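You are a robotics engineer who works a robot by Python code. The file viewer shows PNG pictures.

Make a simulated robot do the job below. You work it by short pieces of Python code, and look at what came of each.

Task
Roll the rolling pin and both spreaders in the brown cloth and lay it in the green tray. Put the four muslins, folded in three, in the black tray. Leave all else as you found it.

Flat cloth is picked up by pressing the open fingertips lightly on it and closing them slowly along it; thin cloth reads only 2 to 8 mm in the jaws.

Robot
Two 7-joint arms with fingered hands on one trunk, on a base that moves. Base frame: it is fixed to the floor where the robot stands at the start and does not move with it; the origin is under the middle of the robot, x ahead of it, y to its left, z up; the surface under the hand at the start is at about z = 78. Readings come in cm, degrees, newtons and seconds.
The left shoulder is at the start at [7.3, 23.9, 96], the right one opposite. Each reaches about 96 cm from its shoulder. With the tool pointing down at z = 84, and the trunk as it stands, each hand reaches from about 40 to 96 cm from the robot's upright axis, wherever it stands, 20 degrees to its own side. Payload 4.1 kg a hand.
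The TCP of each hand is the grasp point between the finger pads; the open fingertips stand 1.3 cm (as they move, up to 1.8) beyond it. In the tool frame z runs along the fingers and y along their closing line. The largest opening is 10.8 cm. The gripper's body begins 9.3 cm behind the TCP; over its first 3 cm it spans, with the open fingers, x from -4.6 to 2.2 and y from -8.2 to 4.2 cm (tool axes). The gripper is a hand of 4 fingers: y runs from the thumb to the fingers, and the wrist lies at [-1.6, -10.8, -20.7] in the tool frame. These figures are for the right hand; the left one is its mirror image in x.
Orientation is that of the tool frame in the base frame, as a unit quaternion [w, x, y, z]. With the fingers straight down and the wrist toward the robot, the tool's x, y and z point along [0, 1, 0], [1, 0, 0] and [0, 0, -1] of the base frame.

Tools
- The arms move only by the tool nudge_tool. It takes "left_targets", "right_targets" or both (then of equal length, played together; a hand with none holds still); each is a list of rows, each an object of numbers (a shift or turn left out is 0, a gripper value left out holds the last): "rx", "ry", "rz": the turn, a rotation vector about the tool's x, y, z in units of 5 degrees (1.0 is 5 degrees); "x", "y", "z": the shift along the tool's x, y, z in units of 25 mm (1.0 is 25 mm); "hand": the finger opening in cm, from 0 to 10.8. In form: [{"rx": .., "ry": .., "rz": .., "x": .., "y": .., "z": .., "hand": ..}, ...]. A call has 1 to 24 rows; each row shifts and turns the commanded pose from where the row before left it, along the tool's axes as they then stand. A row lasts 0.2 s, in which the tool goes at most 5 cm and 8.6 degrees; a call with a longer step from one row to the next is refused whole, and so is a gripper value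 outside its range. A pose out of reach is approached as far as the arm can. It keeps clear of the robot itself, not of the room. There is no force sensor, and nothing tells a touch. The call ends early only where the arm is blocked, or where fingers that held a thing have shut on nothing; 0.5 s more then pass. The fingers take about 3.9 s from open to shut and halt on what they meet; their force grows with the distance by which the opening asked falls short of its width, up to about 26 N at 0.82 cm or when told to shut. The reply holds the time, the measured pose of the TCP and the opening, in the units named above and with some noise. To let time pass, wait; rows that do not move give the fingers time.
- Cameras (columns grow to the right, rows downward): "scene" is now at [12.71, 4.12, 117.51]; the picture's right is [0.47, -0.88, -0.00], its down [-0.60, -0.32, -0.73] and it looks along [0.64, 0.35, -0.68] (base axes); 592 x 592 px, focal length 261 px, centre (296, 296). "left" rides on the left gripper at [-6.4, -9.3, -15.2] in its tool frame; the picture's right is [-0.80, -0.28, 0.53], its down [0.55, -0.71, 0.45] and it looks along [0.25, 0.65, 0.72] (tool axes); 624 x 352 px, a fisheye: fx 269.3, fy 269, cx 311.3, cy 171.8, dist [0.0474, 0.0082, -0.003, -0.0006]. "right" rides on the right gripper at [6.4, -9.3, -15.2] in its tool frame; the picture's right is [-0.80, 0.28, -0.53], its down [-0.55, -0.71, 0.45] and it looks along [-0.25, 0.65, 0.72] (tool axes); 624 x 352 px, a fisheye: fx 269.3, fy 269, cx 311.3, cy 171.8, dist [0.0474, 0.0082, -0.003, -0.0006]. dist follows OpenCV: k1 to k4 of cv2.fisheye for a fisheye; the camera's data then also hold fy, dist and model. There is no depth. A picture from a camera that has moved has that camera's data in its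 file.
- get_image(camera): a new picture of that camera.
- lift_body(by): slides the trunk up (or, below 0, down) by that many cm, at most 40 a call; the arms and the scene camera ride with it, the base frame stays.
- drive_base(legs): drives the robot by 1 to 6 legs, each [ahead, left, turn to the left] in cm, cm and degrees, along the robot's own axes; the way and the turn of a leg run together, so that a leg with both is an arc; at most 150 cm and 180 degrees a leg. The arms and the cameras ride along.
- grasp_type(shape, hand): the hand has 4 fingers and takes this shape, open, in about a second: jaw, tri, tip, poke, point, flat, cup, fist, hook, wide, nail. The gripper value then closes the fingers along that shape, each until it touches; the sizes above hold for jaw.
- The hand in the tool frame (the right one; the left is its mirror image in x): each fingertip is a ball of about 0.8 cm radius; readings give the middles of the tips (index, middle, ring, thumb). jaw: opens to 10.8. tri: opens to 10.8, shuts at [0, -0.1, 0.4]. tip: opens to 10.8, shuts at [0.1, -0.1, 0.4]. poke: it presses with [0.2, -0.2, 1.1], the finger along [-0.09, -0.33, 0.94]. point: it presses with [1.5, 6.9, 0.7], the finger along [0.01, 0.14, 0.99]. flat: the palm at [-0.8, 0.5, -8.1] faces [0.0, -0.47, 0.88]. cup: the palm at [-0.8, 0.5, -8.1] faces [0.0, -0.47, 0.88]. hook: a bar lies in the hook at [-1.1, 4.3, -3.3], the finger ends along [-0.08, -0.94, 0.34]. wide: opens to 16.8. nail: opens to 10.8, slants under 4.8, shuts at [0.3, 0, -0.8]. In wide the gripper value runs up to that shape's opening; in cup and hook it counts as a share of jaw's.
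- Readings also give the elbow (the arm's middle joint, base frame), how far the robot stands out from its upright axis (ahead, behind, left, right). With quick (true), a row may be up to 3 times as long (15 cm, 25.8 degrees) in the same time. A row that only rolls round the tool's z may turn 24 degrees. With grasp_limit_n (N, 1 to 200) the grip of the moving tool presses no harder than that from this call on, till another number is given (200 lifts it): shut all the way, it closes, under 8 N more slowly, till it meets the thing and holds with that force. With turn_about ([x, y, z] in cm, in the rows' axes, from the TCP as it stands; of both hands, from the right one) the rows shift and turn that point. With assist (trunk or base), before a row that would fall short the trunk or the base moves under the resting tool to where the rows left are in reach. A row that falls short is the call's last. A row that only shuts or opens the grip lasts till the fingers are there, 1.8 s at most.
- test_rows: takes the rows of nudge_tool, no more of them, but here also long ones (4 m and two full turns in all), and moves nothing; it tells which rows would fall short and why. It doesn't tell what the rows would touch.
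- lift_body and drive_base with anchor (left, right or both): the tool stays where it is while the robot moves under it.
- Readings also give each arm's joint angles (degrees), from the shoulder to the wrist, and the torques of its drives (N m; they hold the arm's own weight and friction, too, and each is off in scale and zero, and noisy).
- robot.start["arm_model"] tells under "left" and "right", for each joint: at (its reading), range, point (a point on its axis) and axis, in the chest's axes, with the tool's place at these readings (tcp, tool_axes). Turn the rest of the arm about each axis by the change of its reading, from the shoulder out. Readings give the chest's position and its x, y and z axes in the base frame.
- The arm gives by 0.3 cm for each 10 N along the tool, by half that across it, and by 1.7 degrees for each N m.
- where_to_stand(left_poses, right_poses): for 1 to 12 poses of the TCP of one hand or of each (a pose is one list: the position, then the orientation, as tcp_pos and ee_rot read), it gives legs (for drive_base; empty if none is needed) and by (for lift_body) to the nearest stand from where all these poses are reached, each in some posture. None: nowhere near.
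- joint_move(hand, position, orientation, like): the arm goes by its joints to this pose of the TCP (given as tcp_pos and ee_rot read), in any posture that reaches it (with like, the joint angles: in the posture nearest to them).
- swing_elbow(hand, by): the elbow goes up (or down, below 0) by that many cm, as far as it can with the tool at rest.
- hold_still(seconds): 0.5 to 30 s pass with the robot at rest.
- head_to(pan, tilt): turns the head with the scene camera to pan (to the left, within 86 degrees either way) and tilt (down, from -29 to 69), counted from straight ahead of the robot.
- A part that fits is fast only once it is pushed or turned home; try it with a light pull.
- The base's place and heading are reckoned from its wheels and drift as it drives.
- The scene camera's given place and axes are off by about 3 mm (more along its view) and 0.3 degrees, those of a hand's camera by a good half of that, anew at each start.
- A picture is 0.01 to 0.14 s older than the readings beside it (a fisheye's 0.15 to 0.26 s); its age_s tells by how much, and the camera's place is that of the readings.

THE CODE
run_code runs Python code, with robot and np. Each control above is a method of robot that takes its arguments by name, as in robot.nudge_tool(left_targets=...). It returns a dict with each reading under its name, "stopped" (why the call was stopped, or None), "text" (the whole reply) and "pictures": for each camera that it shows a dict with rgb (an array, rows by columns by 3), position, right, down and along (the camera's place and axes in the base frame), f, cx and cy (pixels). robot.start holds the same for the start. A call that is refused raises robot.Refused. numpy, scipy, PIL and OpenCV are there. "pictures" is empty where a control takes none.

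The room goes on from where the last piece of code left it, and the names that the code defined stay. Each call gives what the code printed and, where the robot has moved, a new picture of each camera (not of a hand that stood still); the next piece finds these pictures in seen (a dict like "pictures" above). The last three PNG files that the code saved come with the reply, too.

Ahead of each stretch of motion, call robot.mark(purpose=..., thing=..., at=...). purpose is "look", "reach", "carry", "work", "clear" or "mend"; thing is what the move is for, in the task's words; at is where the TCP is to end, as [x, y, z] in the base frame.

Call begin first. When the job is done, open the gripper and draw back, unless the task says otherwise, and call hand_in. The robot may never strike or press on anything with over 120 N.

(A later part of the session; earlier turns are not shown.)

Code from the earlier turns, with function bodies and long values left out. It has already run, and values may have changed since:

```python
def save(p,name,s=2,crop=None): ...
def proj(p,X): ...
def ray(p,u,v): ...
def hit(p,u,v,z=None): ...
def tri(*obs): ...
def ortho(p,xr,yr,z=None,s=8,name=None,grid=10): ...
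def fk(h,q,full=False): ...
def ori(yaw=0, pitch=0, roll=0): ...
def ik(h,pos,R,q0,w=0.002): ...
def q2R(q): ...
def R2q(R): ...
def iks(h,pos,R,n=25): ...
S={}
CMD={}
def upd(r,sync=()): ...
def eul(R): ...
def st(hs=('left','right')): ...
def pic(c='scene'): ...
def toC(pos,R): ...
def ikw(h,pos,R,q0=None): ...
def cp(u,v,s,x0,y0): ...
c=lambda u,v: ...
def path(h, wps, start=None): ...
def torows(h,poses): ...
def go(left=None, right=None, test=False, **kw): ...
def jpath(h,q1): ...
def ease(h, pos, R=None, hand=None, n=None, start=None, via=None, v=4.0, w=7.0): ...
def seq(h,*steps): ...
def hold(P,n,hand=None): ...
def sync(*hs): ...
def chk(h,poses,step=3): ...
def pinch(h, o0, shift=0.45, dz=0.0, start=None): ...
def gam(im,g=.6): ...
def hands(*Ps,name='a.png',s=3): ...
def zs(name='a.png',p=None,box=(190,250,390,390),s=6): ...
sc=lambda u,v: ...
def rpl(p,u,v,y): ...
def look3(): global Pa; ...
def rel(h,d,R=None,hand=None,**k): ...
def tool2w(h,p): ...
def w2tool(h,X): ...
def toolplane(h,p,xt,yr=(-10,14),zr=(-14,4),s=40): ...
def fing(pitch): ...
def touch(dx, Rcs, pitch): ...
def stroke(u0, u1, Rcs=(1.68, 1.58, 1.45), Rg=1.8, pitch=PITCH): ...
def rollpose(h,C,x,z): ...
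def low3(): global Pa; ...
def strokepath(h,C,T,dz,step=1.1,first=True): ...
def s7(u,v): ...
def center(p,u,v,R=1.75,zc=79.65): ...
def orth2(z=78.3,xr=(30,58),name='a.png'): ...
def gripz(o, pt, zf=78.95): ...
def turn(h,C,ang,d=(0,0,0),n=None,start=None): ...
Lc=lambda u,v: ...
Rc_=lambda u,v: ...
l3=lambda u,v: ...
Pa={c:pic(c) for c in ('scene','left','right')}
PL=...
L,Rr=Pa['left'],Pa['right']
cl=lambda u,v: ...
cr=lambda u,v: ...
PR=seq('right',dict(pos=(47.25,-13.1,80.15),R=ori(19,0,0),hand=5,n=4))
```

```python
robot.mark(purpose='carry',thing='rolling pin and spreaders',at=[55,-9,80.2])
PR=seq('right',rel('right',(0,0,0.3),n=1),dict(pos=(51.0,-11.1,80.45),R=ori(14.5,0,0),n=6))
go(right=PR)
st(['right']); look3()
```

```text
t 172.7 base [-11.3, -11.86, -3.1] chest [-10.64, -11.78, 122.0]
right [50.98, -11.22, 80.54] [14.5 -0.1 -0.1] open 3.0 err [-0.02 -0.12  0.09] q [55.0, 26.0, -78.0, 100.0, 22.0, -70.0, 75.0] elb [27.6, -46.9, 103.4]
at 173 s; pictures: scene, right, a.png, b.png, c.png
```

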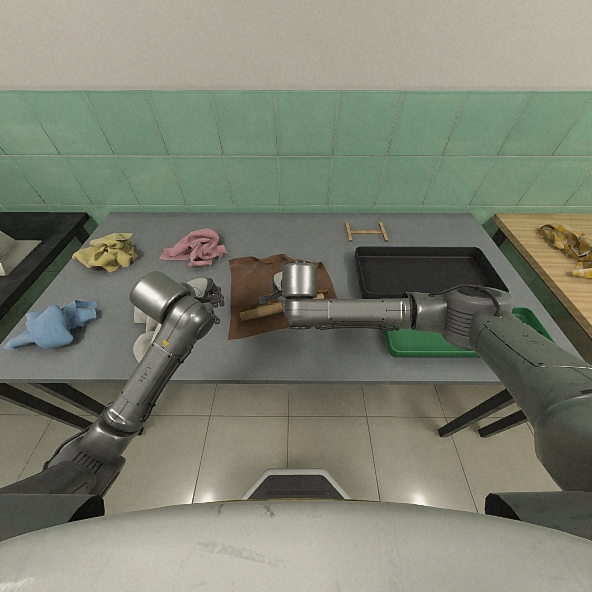

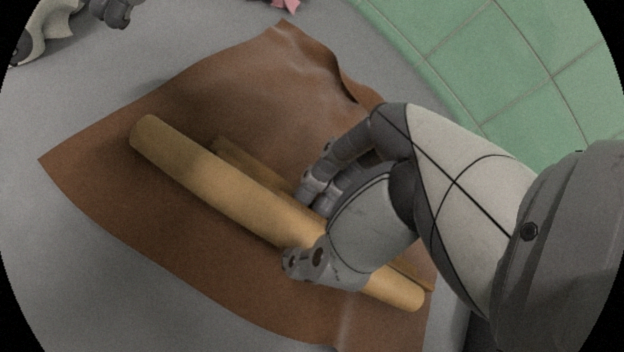

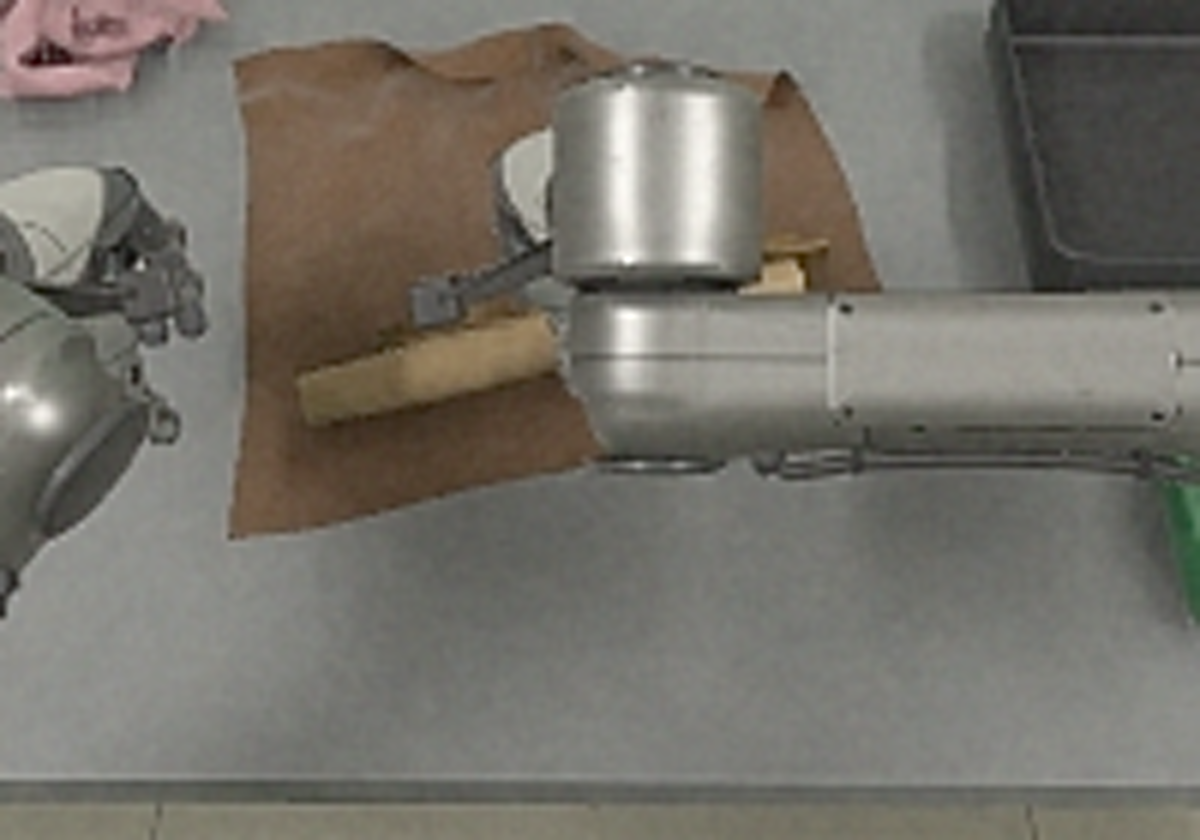

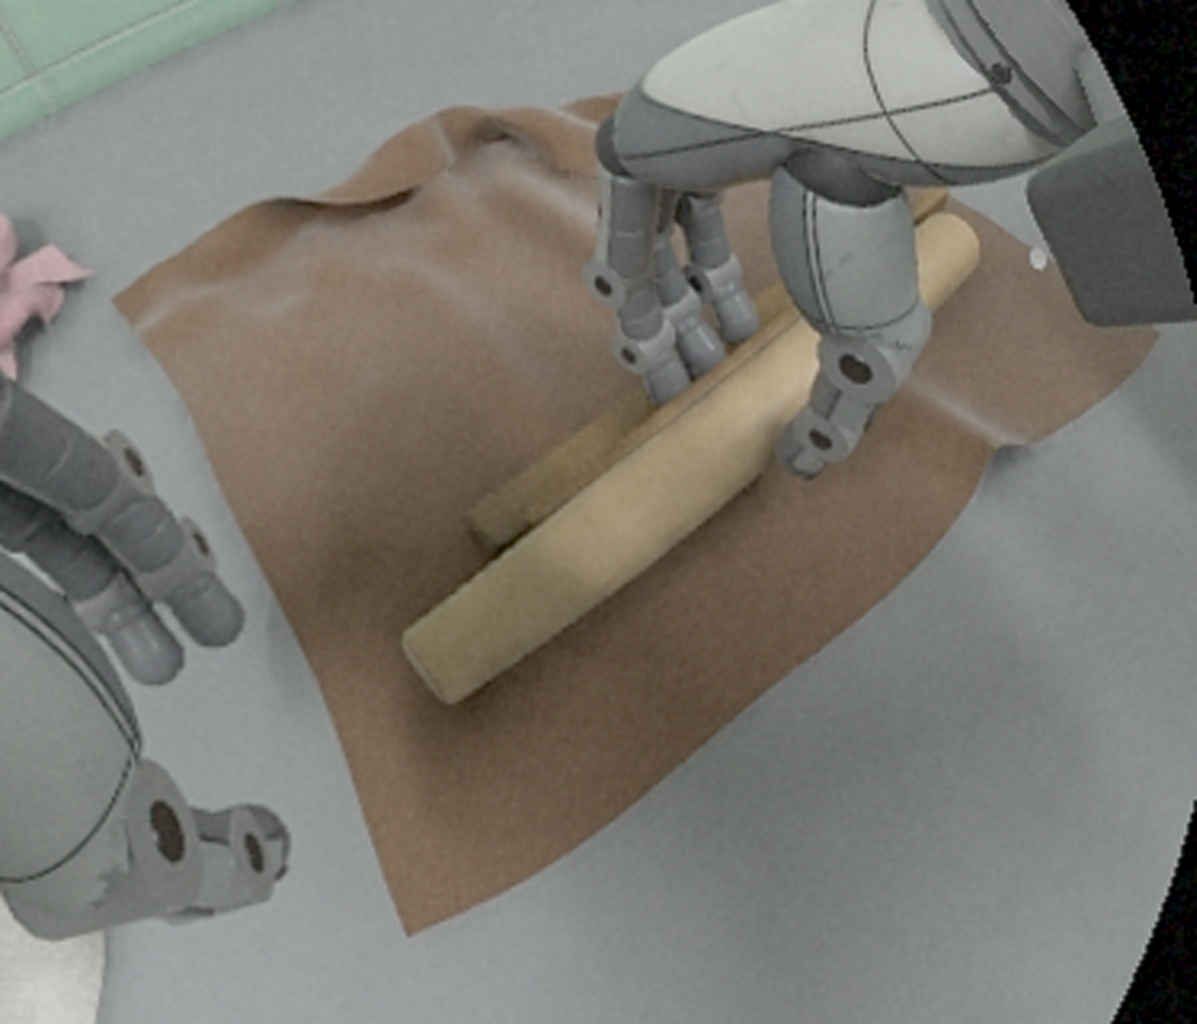

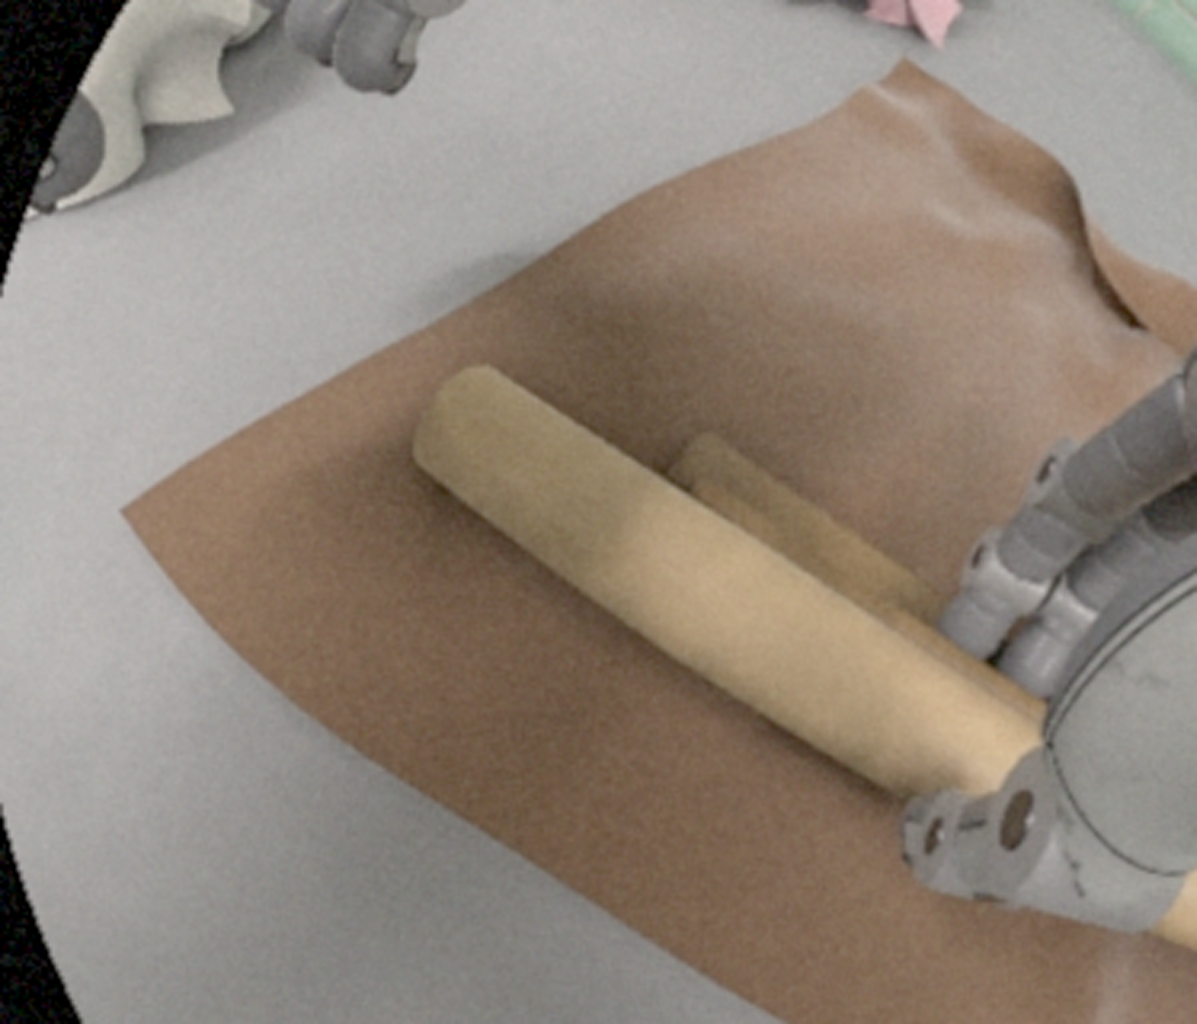

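```python
PR=seq('right',dict(pos=(54.8,-10.3,80.42),R=ori(8.5,0,0),n=6),dict(pos=(54.8,-10.3,80.15),n=1))
go(right=PR)
st(['right']); look3()
```

```text
t 177.0 base [-11.29, -11.86, -3.1] chest [-10.65, -11.77, 121.9]
right [54.8, -10.4, 80.26] [ 8.9  0.2 -0.3] open 3.25 err [ 0.   -0.1   0.11] q [57.0, 22.0, -78.0, 92.0, 23.0, -70.0, 77.0] elb [28.8, -44.0, 103.7]
at 177 s; pictures: scene, right, a.png, b.png, c.png
```

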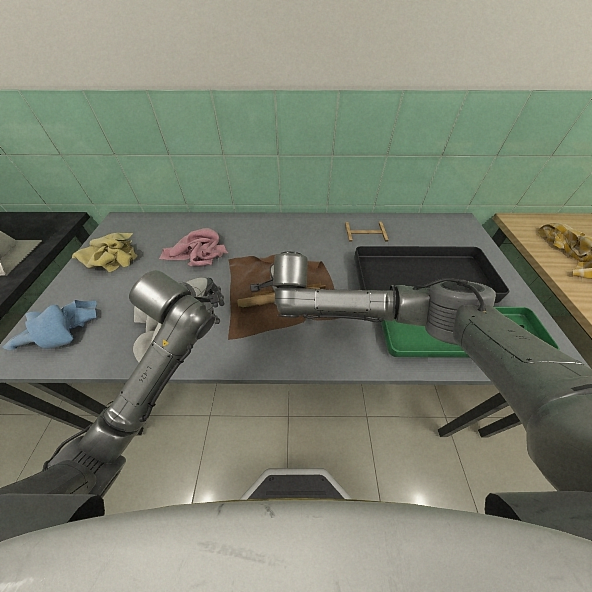

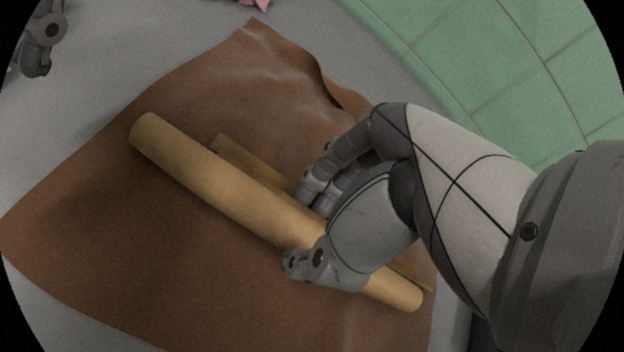

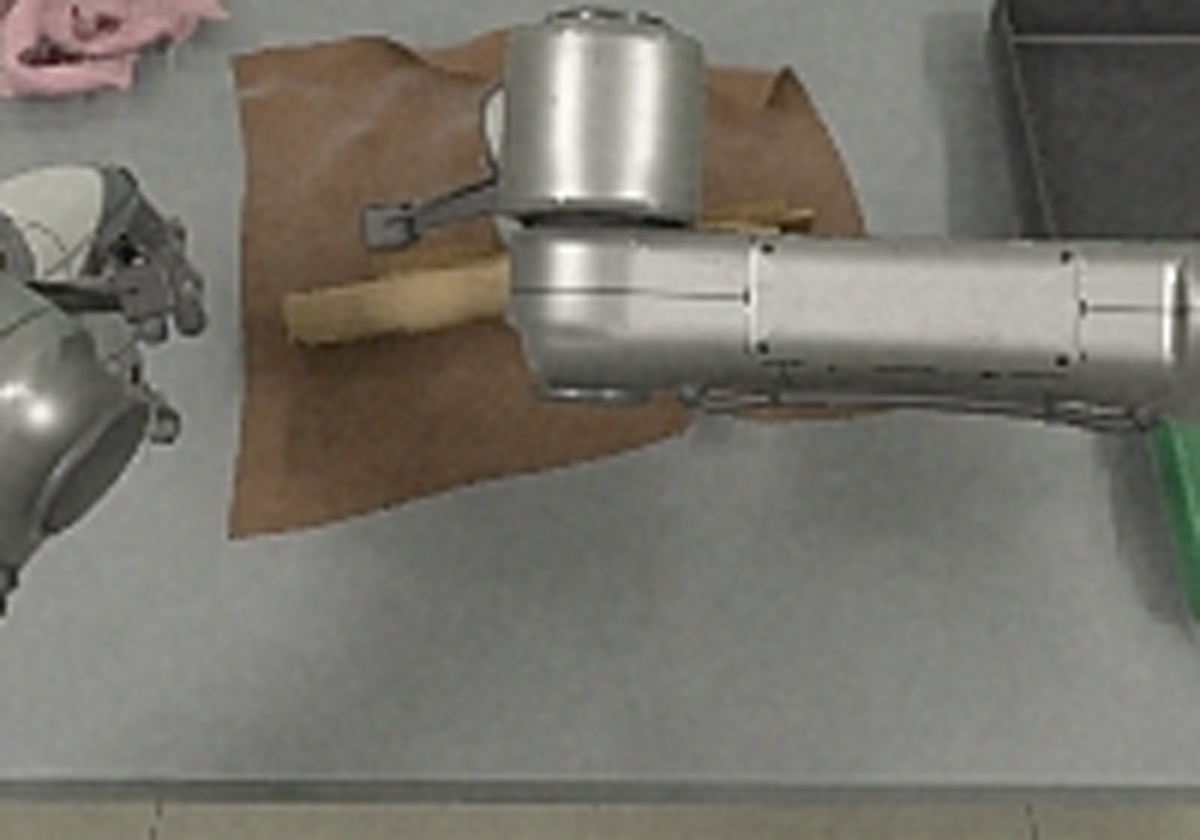

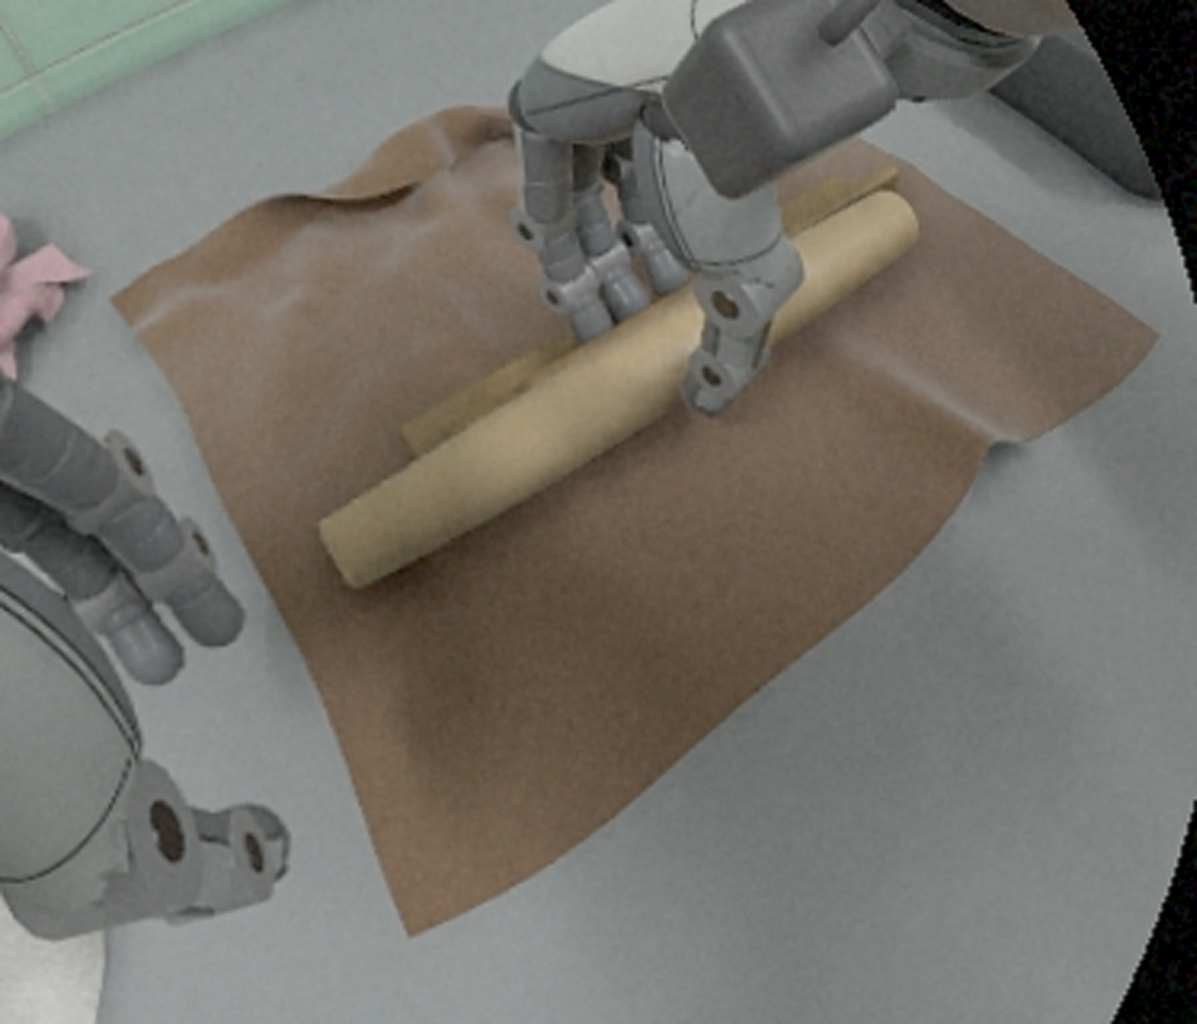

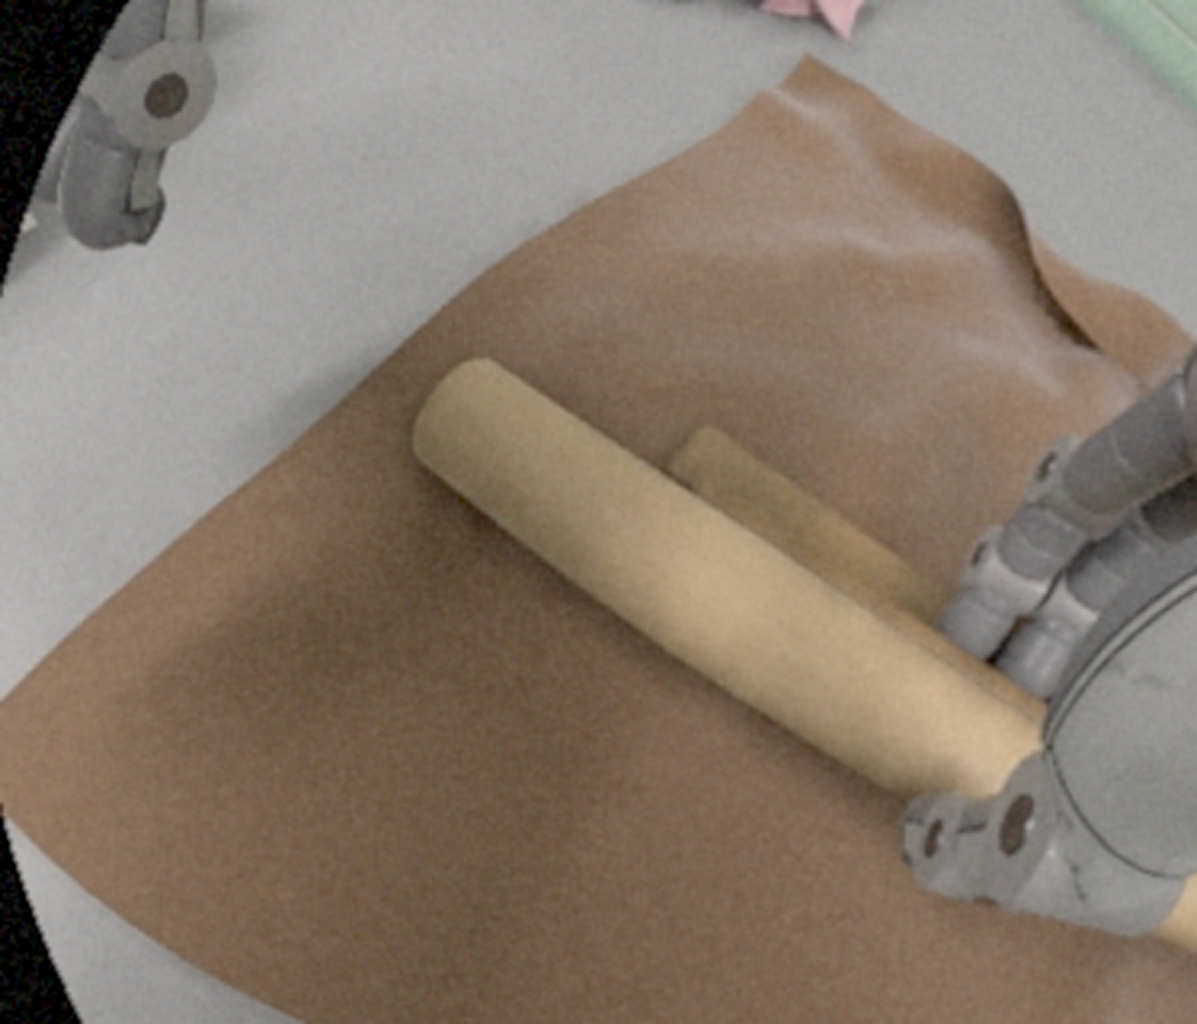

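```python
YW=9.0; ux=np.array([np.cos(np.radians(YW)),np.sin(np.radians(YW)),0]); uy=np.array([-ux[1],ux[0],0])
PR=seq('right',dict(pos=(55.0,-10.3,80.42),n=1),dict(pos=(56.85,-10.0,80.42),R=ori(9,0,0),n=3),dict(pos=(56.85,-10.0,80.15),n=1),dict(pos=None,hand=4.1,n=1))
go(right=PR)
robot.mark(purpose='reach',thing='brown cloth',at=[49.3,-24.3,81.5])
eL=np.array([41.3,0.6,0]); eR=np.array([45.9,-24.8,0])
PR=seq('right',rel('right',(0,0,4.0),n=3),dict(pos=eR+3.6*ux+[0,0,82],R=ori(9,2.5,0),hand=3.5,via=[(53,-17,86)]))
PL=hold([(CMD['left'][0],CMD['left'][1],None)],5)+seq('left',dict(pos=eL+3.6*ux+[0,0,82],R=ori(9,2.5,0),hand=3.5,n=5))
go(PL,PR,grasp_limit_n=200)
st(); look3(); orth2(z=78.15,xr=(38,64),name='a.png')
```

```text
t 185.1 base [-11.3, -11.86, -3.1] chest [-10.69, -11.89, 121.92]
left [44.83, 1.24, 81.99] [8.8 2.5 0.4] open 3.4 err [-0.03  0.08 -0.01] q [14.0, 18.0, -36.0, 119.0, -10.0, -95.0, 52.0] elb [9.9, 20.2, 86.6]
right [49.46, -24.37, 82.08] [ 9.1  2.5 -0.1] open 3.46 err [ 0.   -0.13  0.08] q [48.0, 44.0, -75.0, 113.0, 18.0, -69.0, 77.0] elb [22.3, -57.9, 104.9]
at 185 s; pictures: scene, right, left, b.png, c.png, a.png
```

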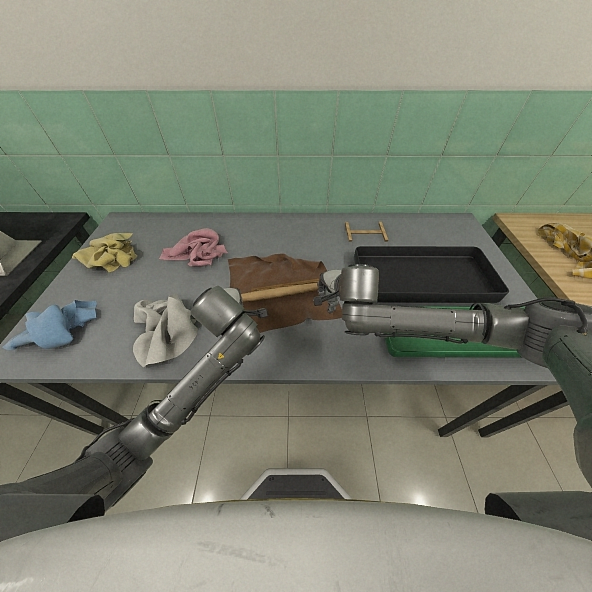

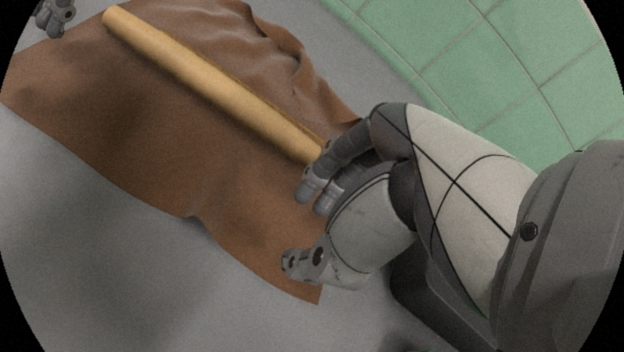

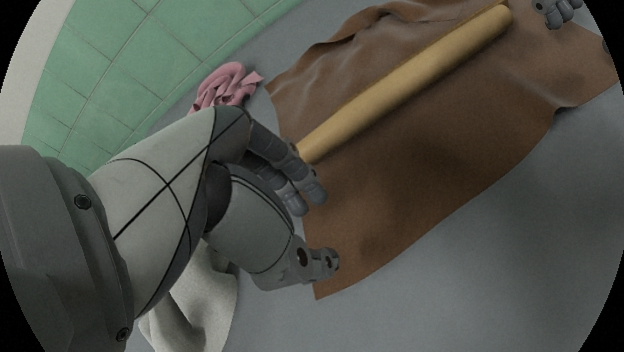

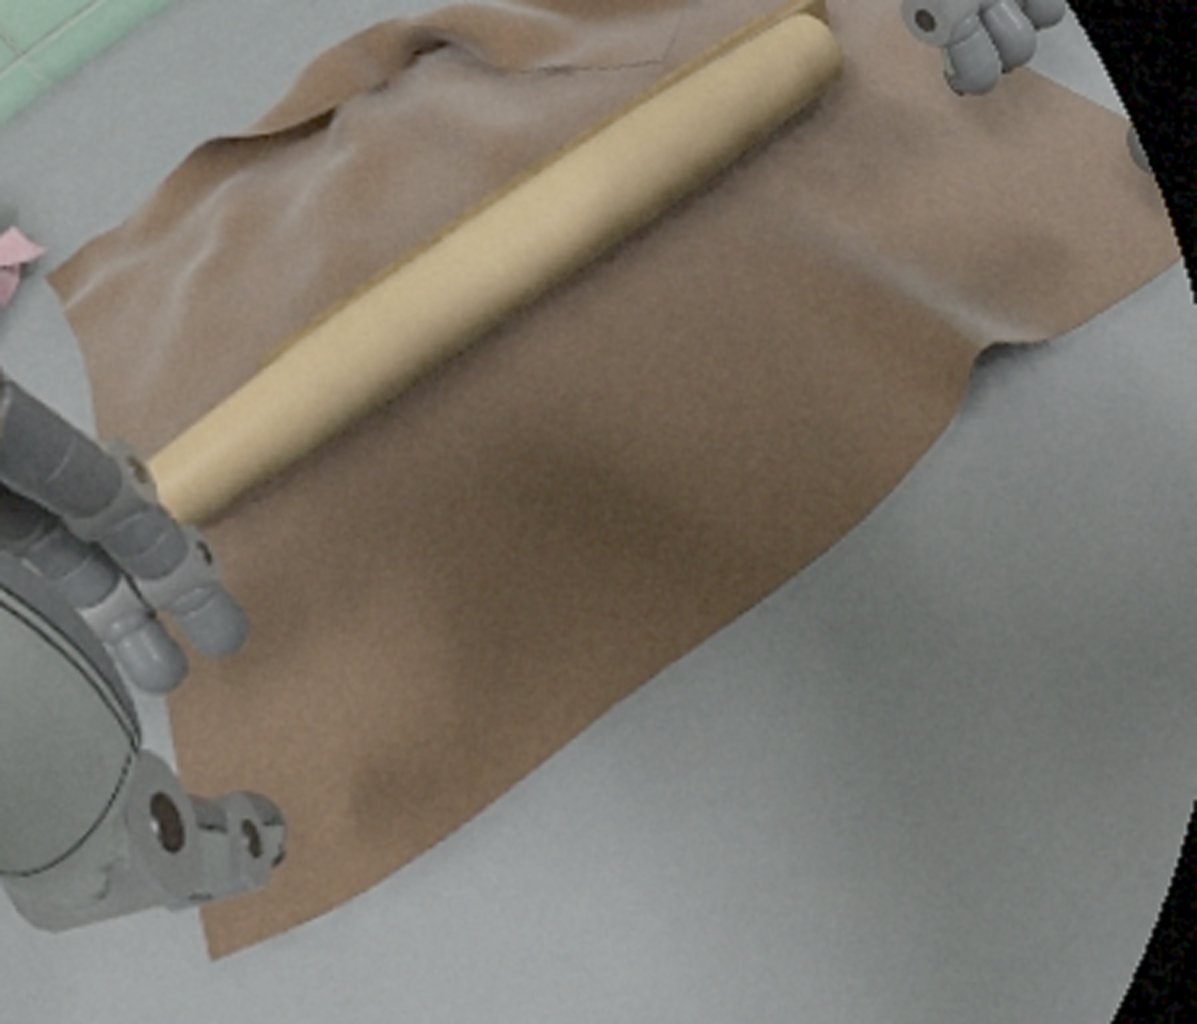

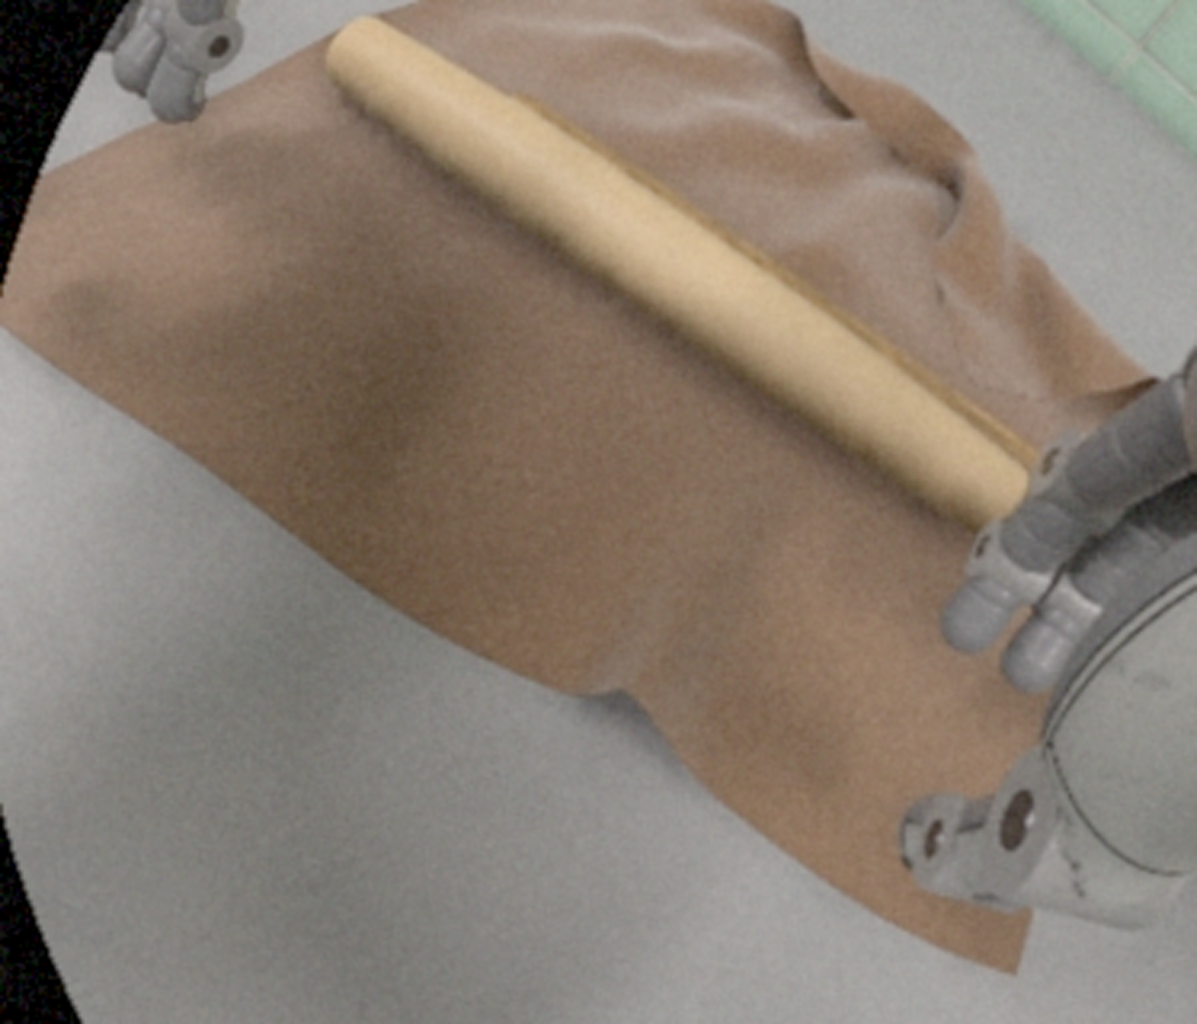

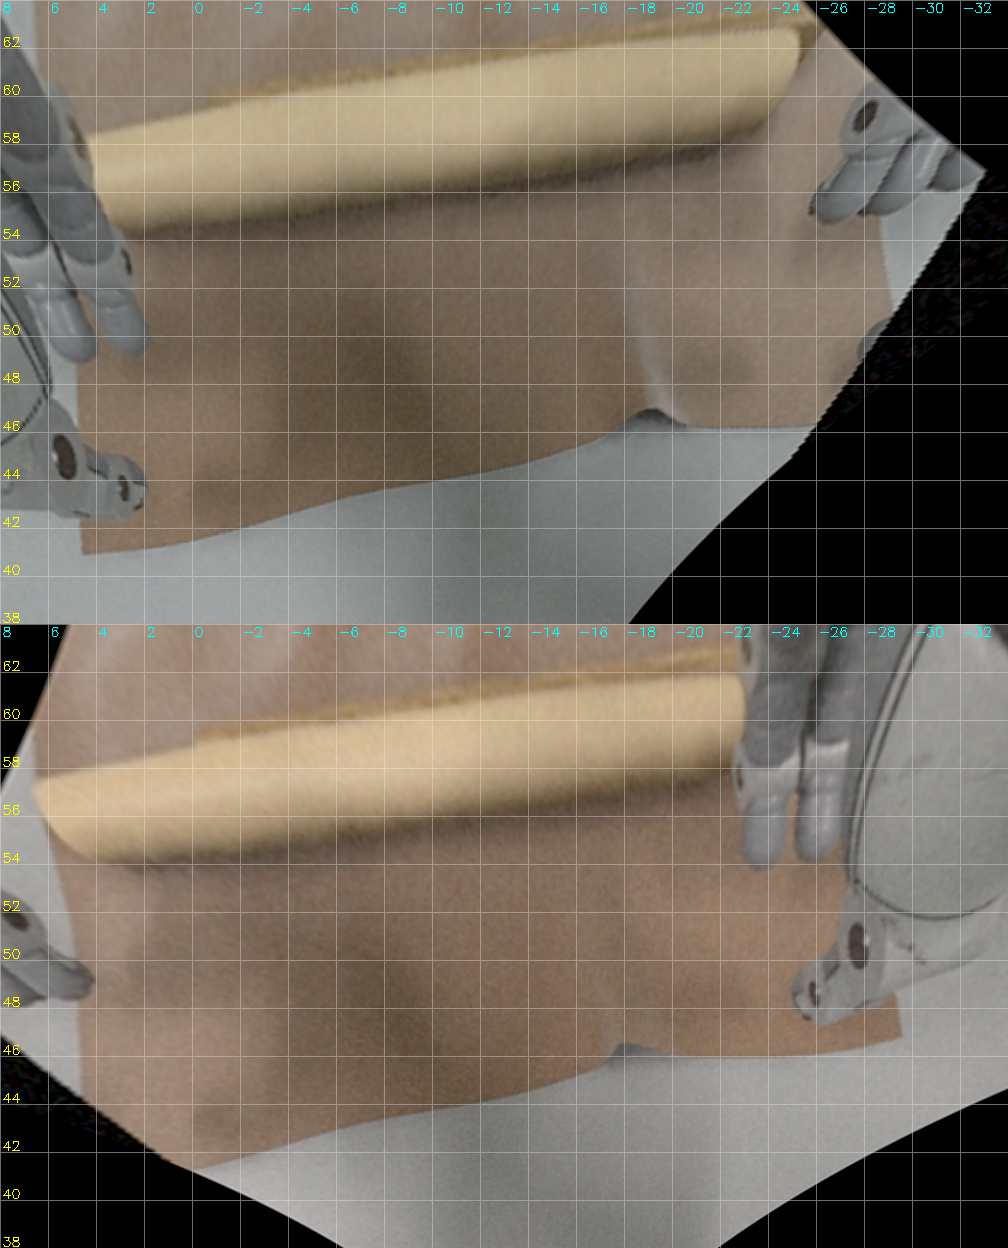

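```python
eL=np.array([41.35,0.5,0]); eR=np.array([46.1,-24.7,0])
PL=seq('left',dict(pos=eL+3.6*ux+[0,0,79.17],n=4)); PR=seq('right',dict(pos=eR+3.6*ux+[0,0,79.1],n=4))
PL+=pinch('left',3.5,-0.42,-0.08,start=PL[-1][:2]); PR+=pinch('right',3.5,-0.42,-0.08,start=PR[-1][:2])
go(PL,PR); st(); print(S['left_fingertips'],S['right_fingertips'])
Pb={c:pic(c) for c in ('left','right')}
robot.mark(purpose='work',thing='brown cloth',at=[59,-10,82])
go(seq('left',rel('left',0.6*ux+[0,0,2.2],n=3)),seq('right',rel('right',0.6*ux+[0,0,2.2],n=3)))
st(); print(S['left_fingertips'],S['right_fingertips']); look3(); hands(Pb,Pa)
```

```text
t 188.2 base [-11.29, -11.86, -3.1] chest [-10.83, -11.86, 121.94]
left [46.41, 1.41, 79.21] [8.8 2.9 0.2] open 0.55 err [0.05 0.12 0.12] q [14.0, 17.0, -36.0, 113.0, -10.0, -89.0, 53.0] elb [9.7, 20.2, 86.6]
right [51.11, -24.01, 79.41] [9.1 2.5 0. ] open 0.0 err [ 0.   -0.1   0.39] q [48.0, 41.0, -76.0, 107.0, 17.0, -65.0, 76.0] elb [22.6, -56.6, 103.8]
[[-1.04, 0.88, 0.39], [0.99, 0.23, 0.0], [2.72, 0.63, 0.04], [-0.29, 0.32, -0.27]] [[0.94, 0.26, 0.49], [-1.11, 0.21, 0.33], [-2.84, -0.02, 0.1], [0.11, -0.93, 0.33]]
STOPPED: stopped in row 3 (left hand): the held thing left the tool; the commanded pose is now the measured one
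STOPPED stopped in row 3 (left hand): the held thing left the tool; the commanded pose is now the measured one
t 189.3 base [-11.29, -11.86, -3.1] chest [-10.69, -11.88, 121.92]
left [46.85, 1.47, 80.9] [8.8 2.7 0.4] open 0.0 err [0. 0. 0.] q [15.0, 17.0, -35.0, 115.0, -9.0, -92.0, 52.0] elb [10.7, 20.0, 86.9]
right [51.63, -23.91, 80.89] [ 9.1  2.5 -0.1] open 0.0 err [0. 0. 0.] q [49.0, 42.0, -75.0, 108.0, 19.0, -66.0, 76.0] elb [23.1, -56.6, 104.5]
[[-1.19, 0.99, 0.5], [0.94, 0.03, 0.04], [2.68, 0.13, 0.13], [-0.37, 0.69, -0.25]] [[0.97, 0.41, 0.53], [-1.04, 0.13, 0.29], [-2.84, -0.02, 0.1], [0.1, -0.68, 0.4]]
at 190 s; pictures: scene, right, left, b.png, c.png, a.png
```

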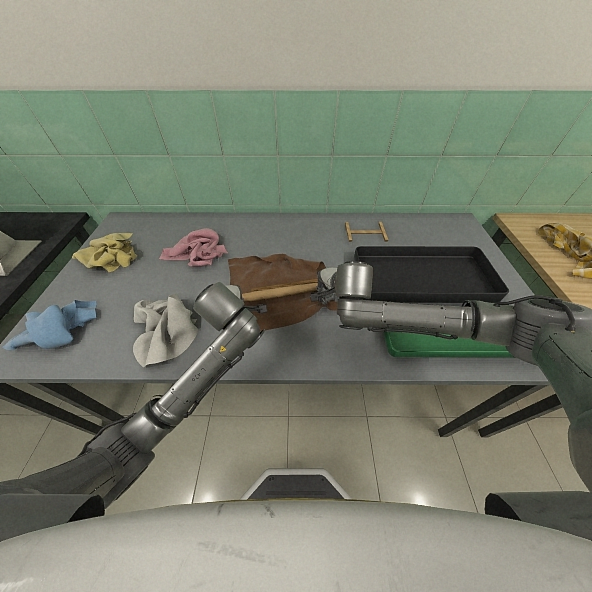

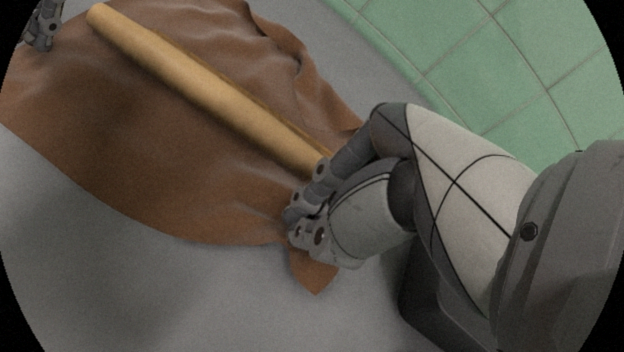

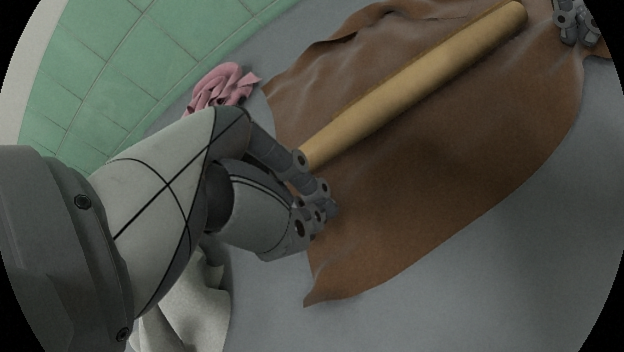

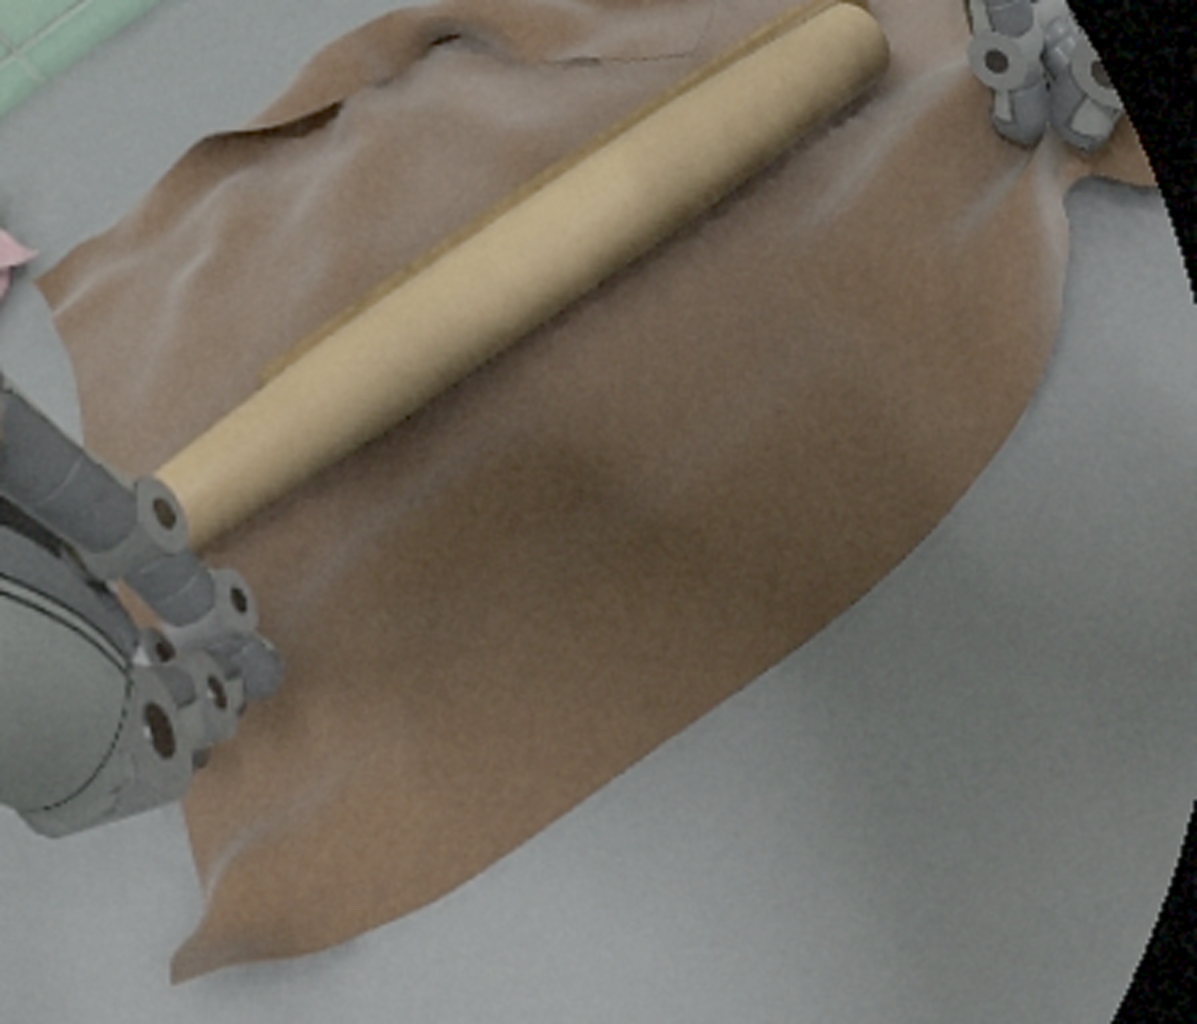

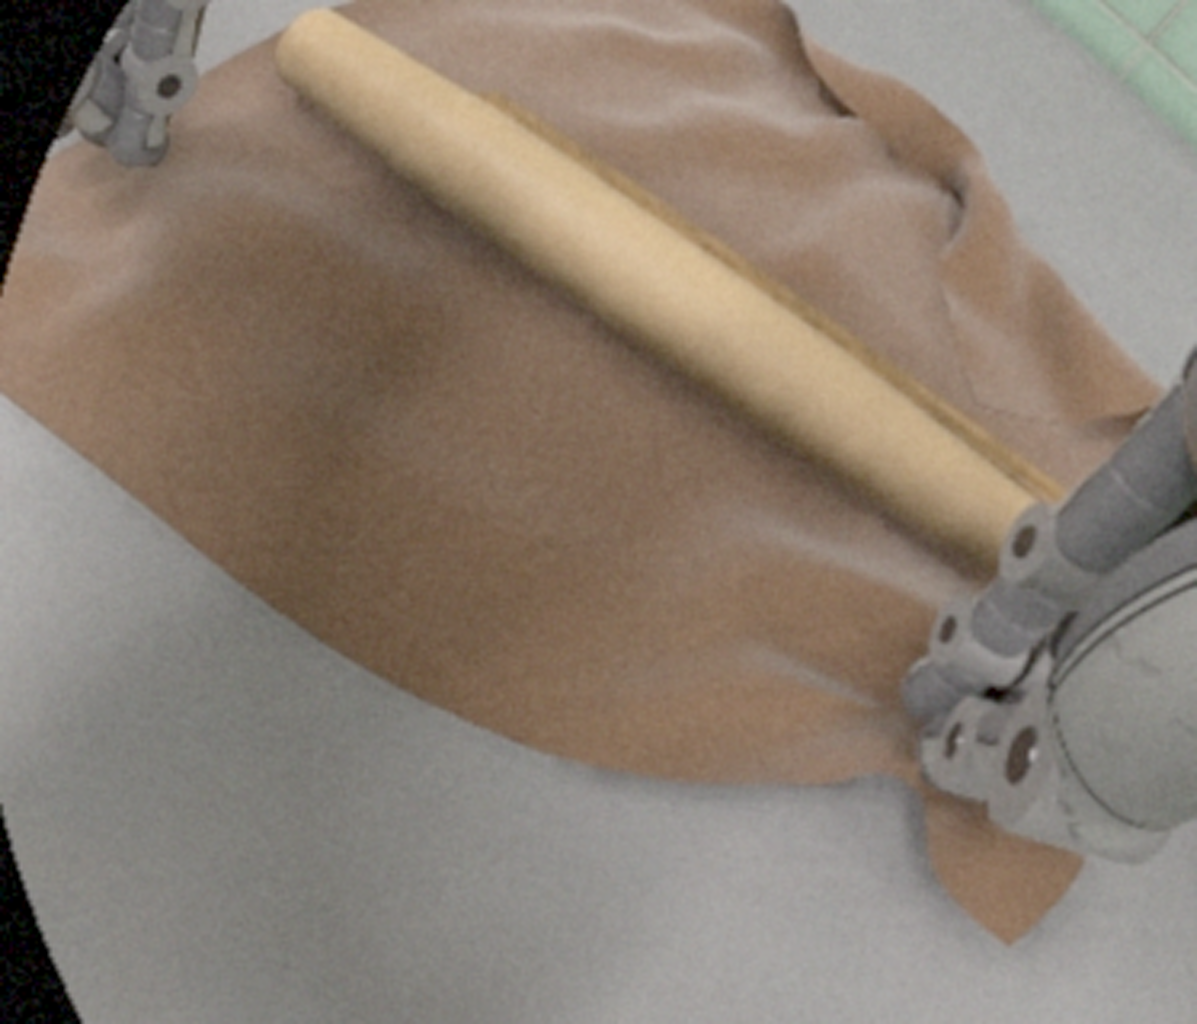

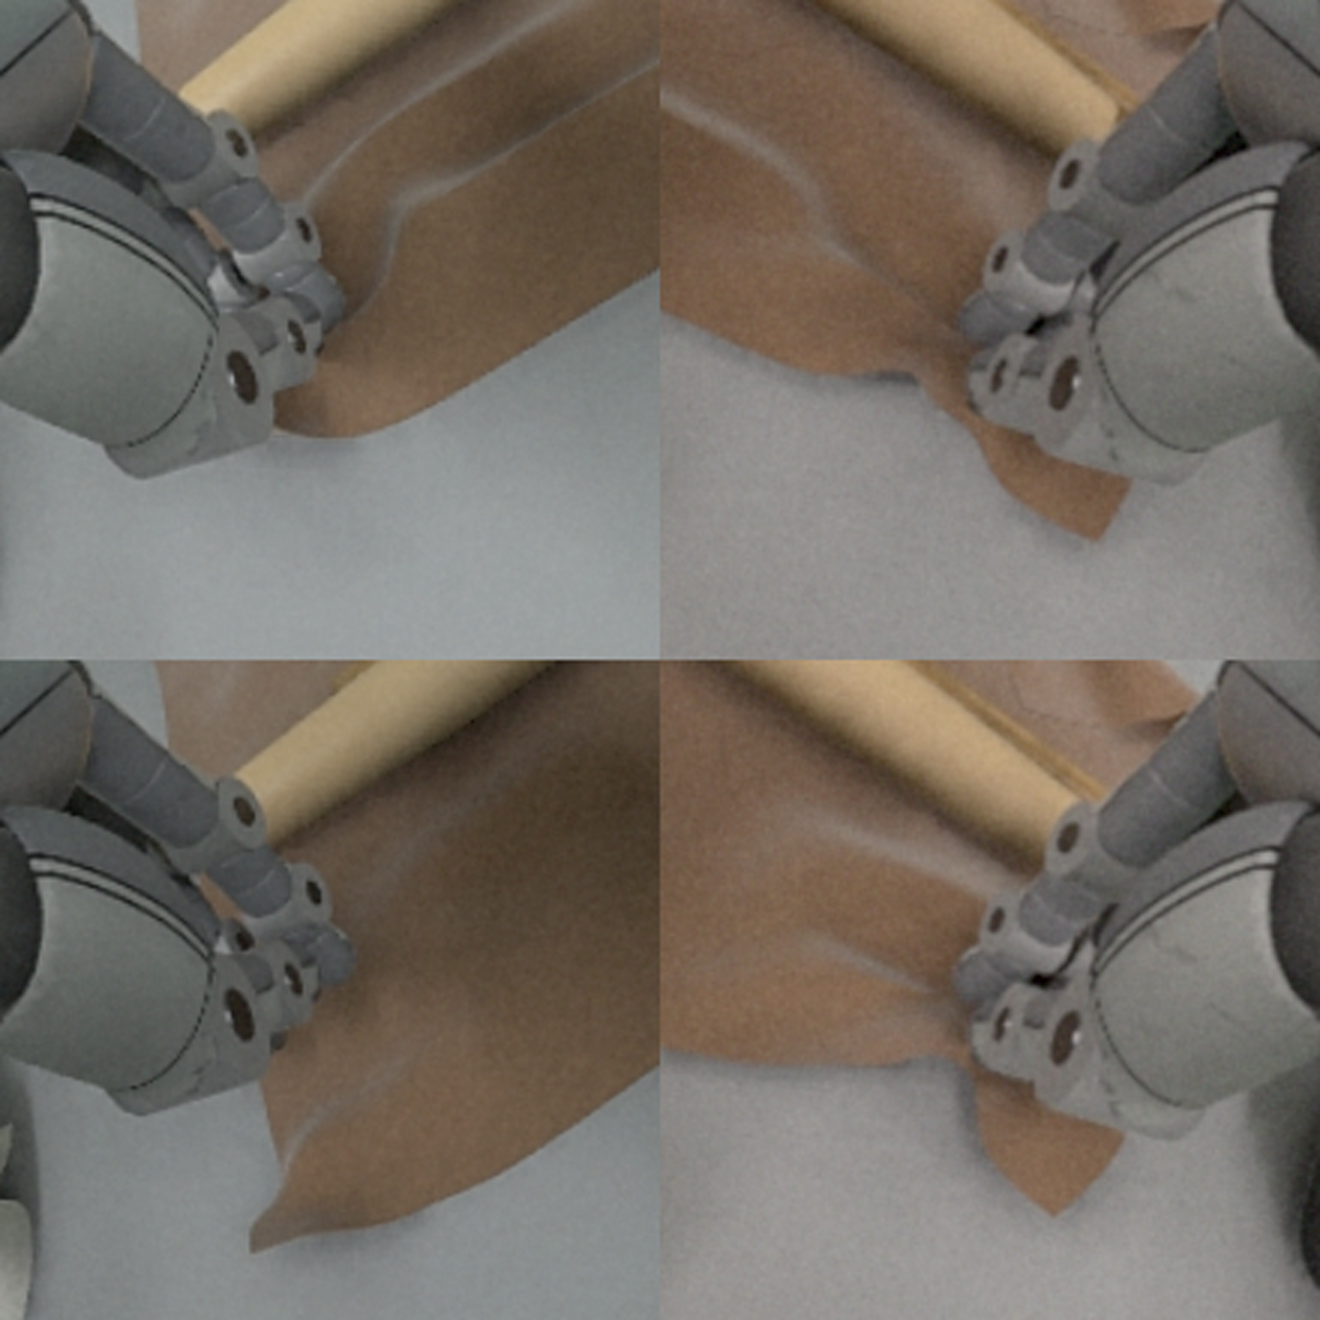

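```python
orth2(z=78.15,xr=(38,64),name='a.png')
print(hit(Pa['left'],*cl(172,983),78.2), hit(Pa['left'],*cl(330,950),78.15), hit(Pa['left'],*cl(440,900),78.15))
```

```text
[42.33212874  5.23462692 78.2       ] [42.08900182  1.11612596 78.15      ] [42.38421707 -1.54007947 78.15      ]
at 190 s; pictures: a.png
```

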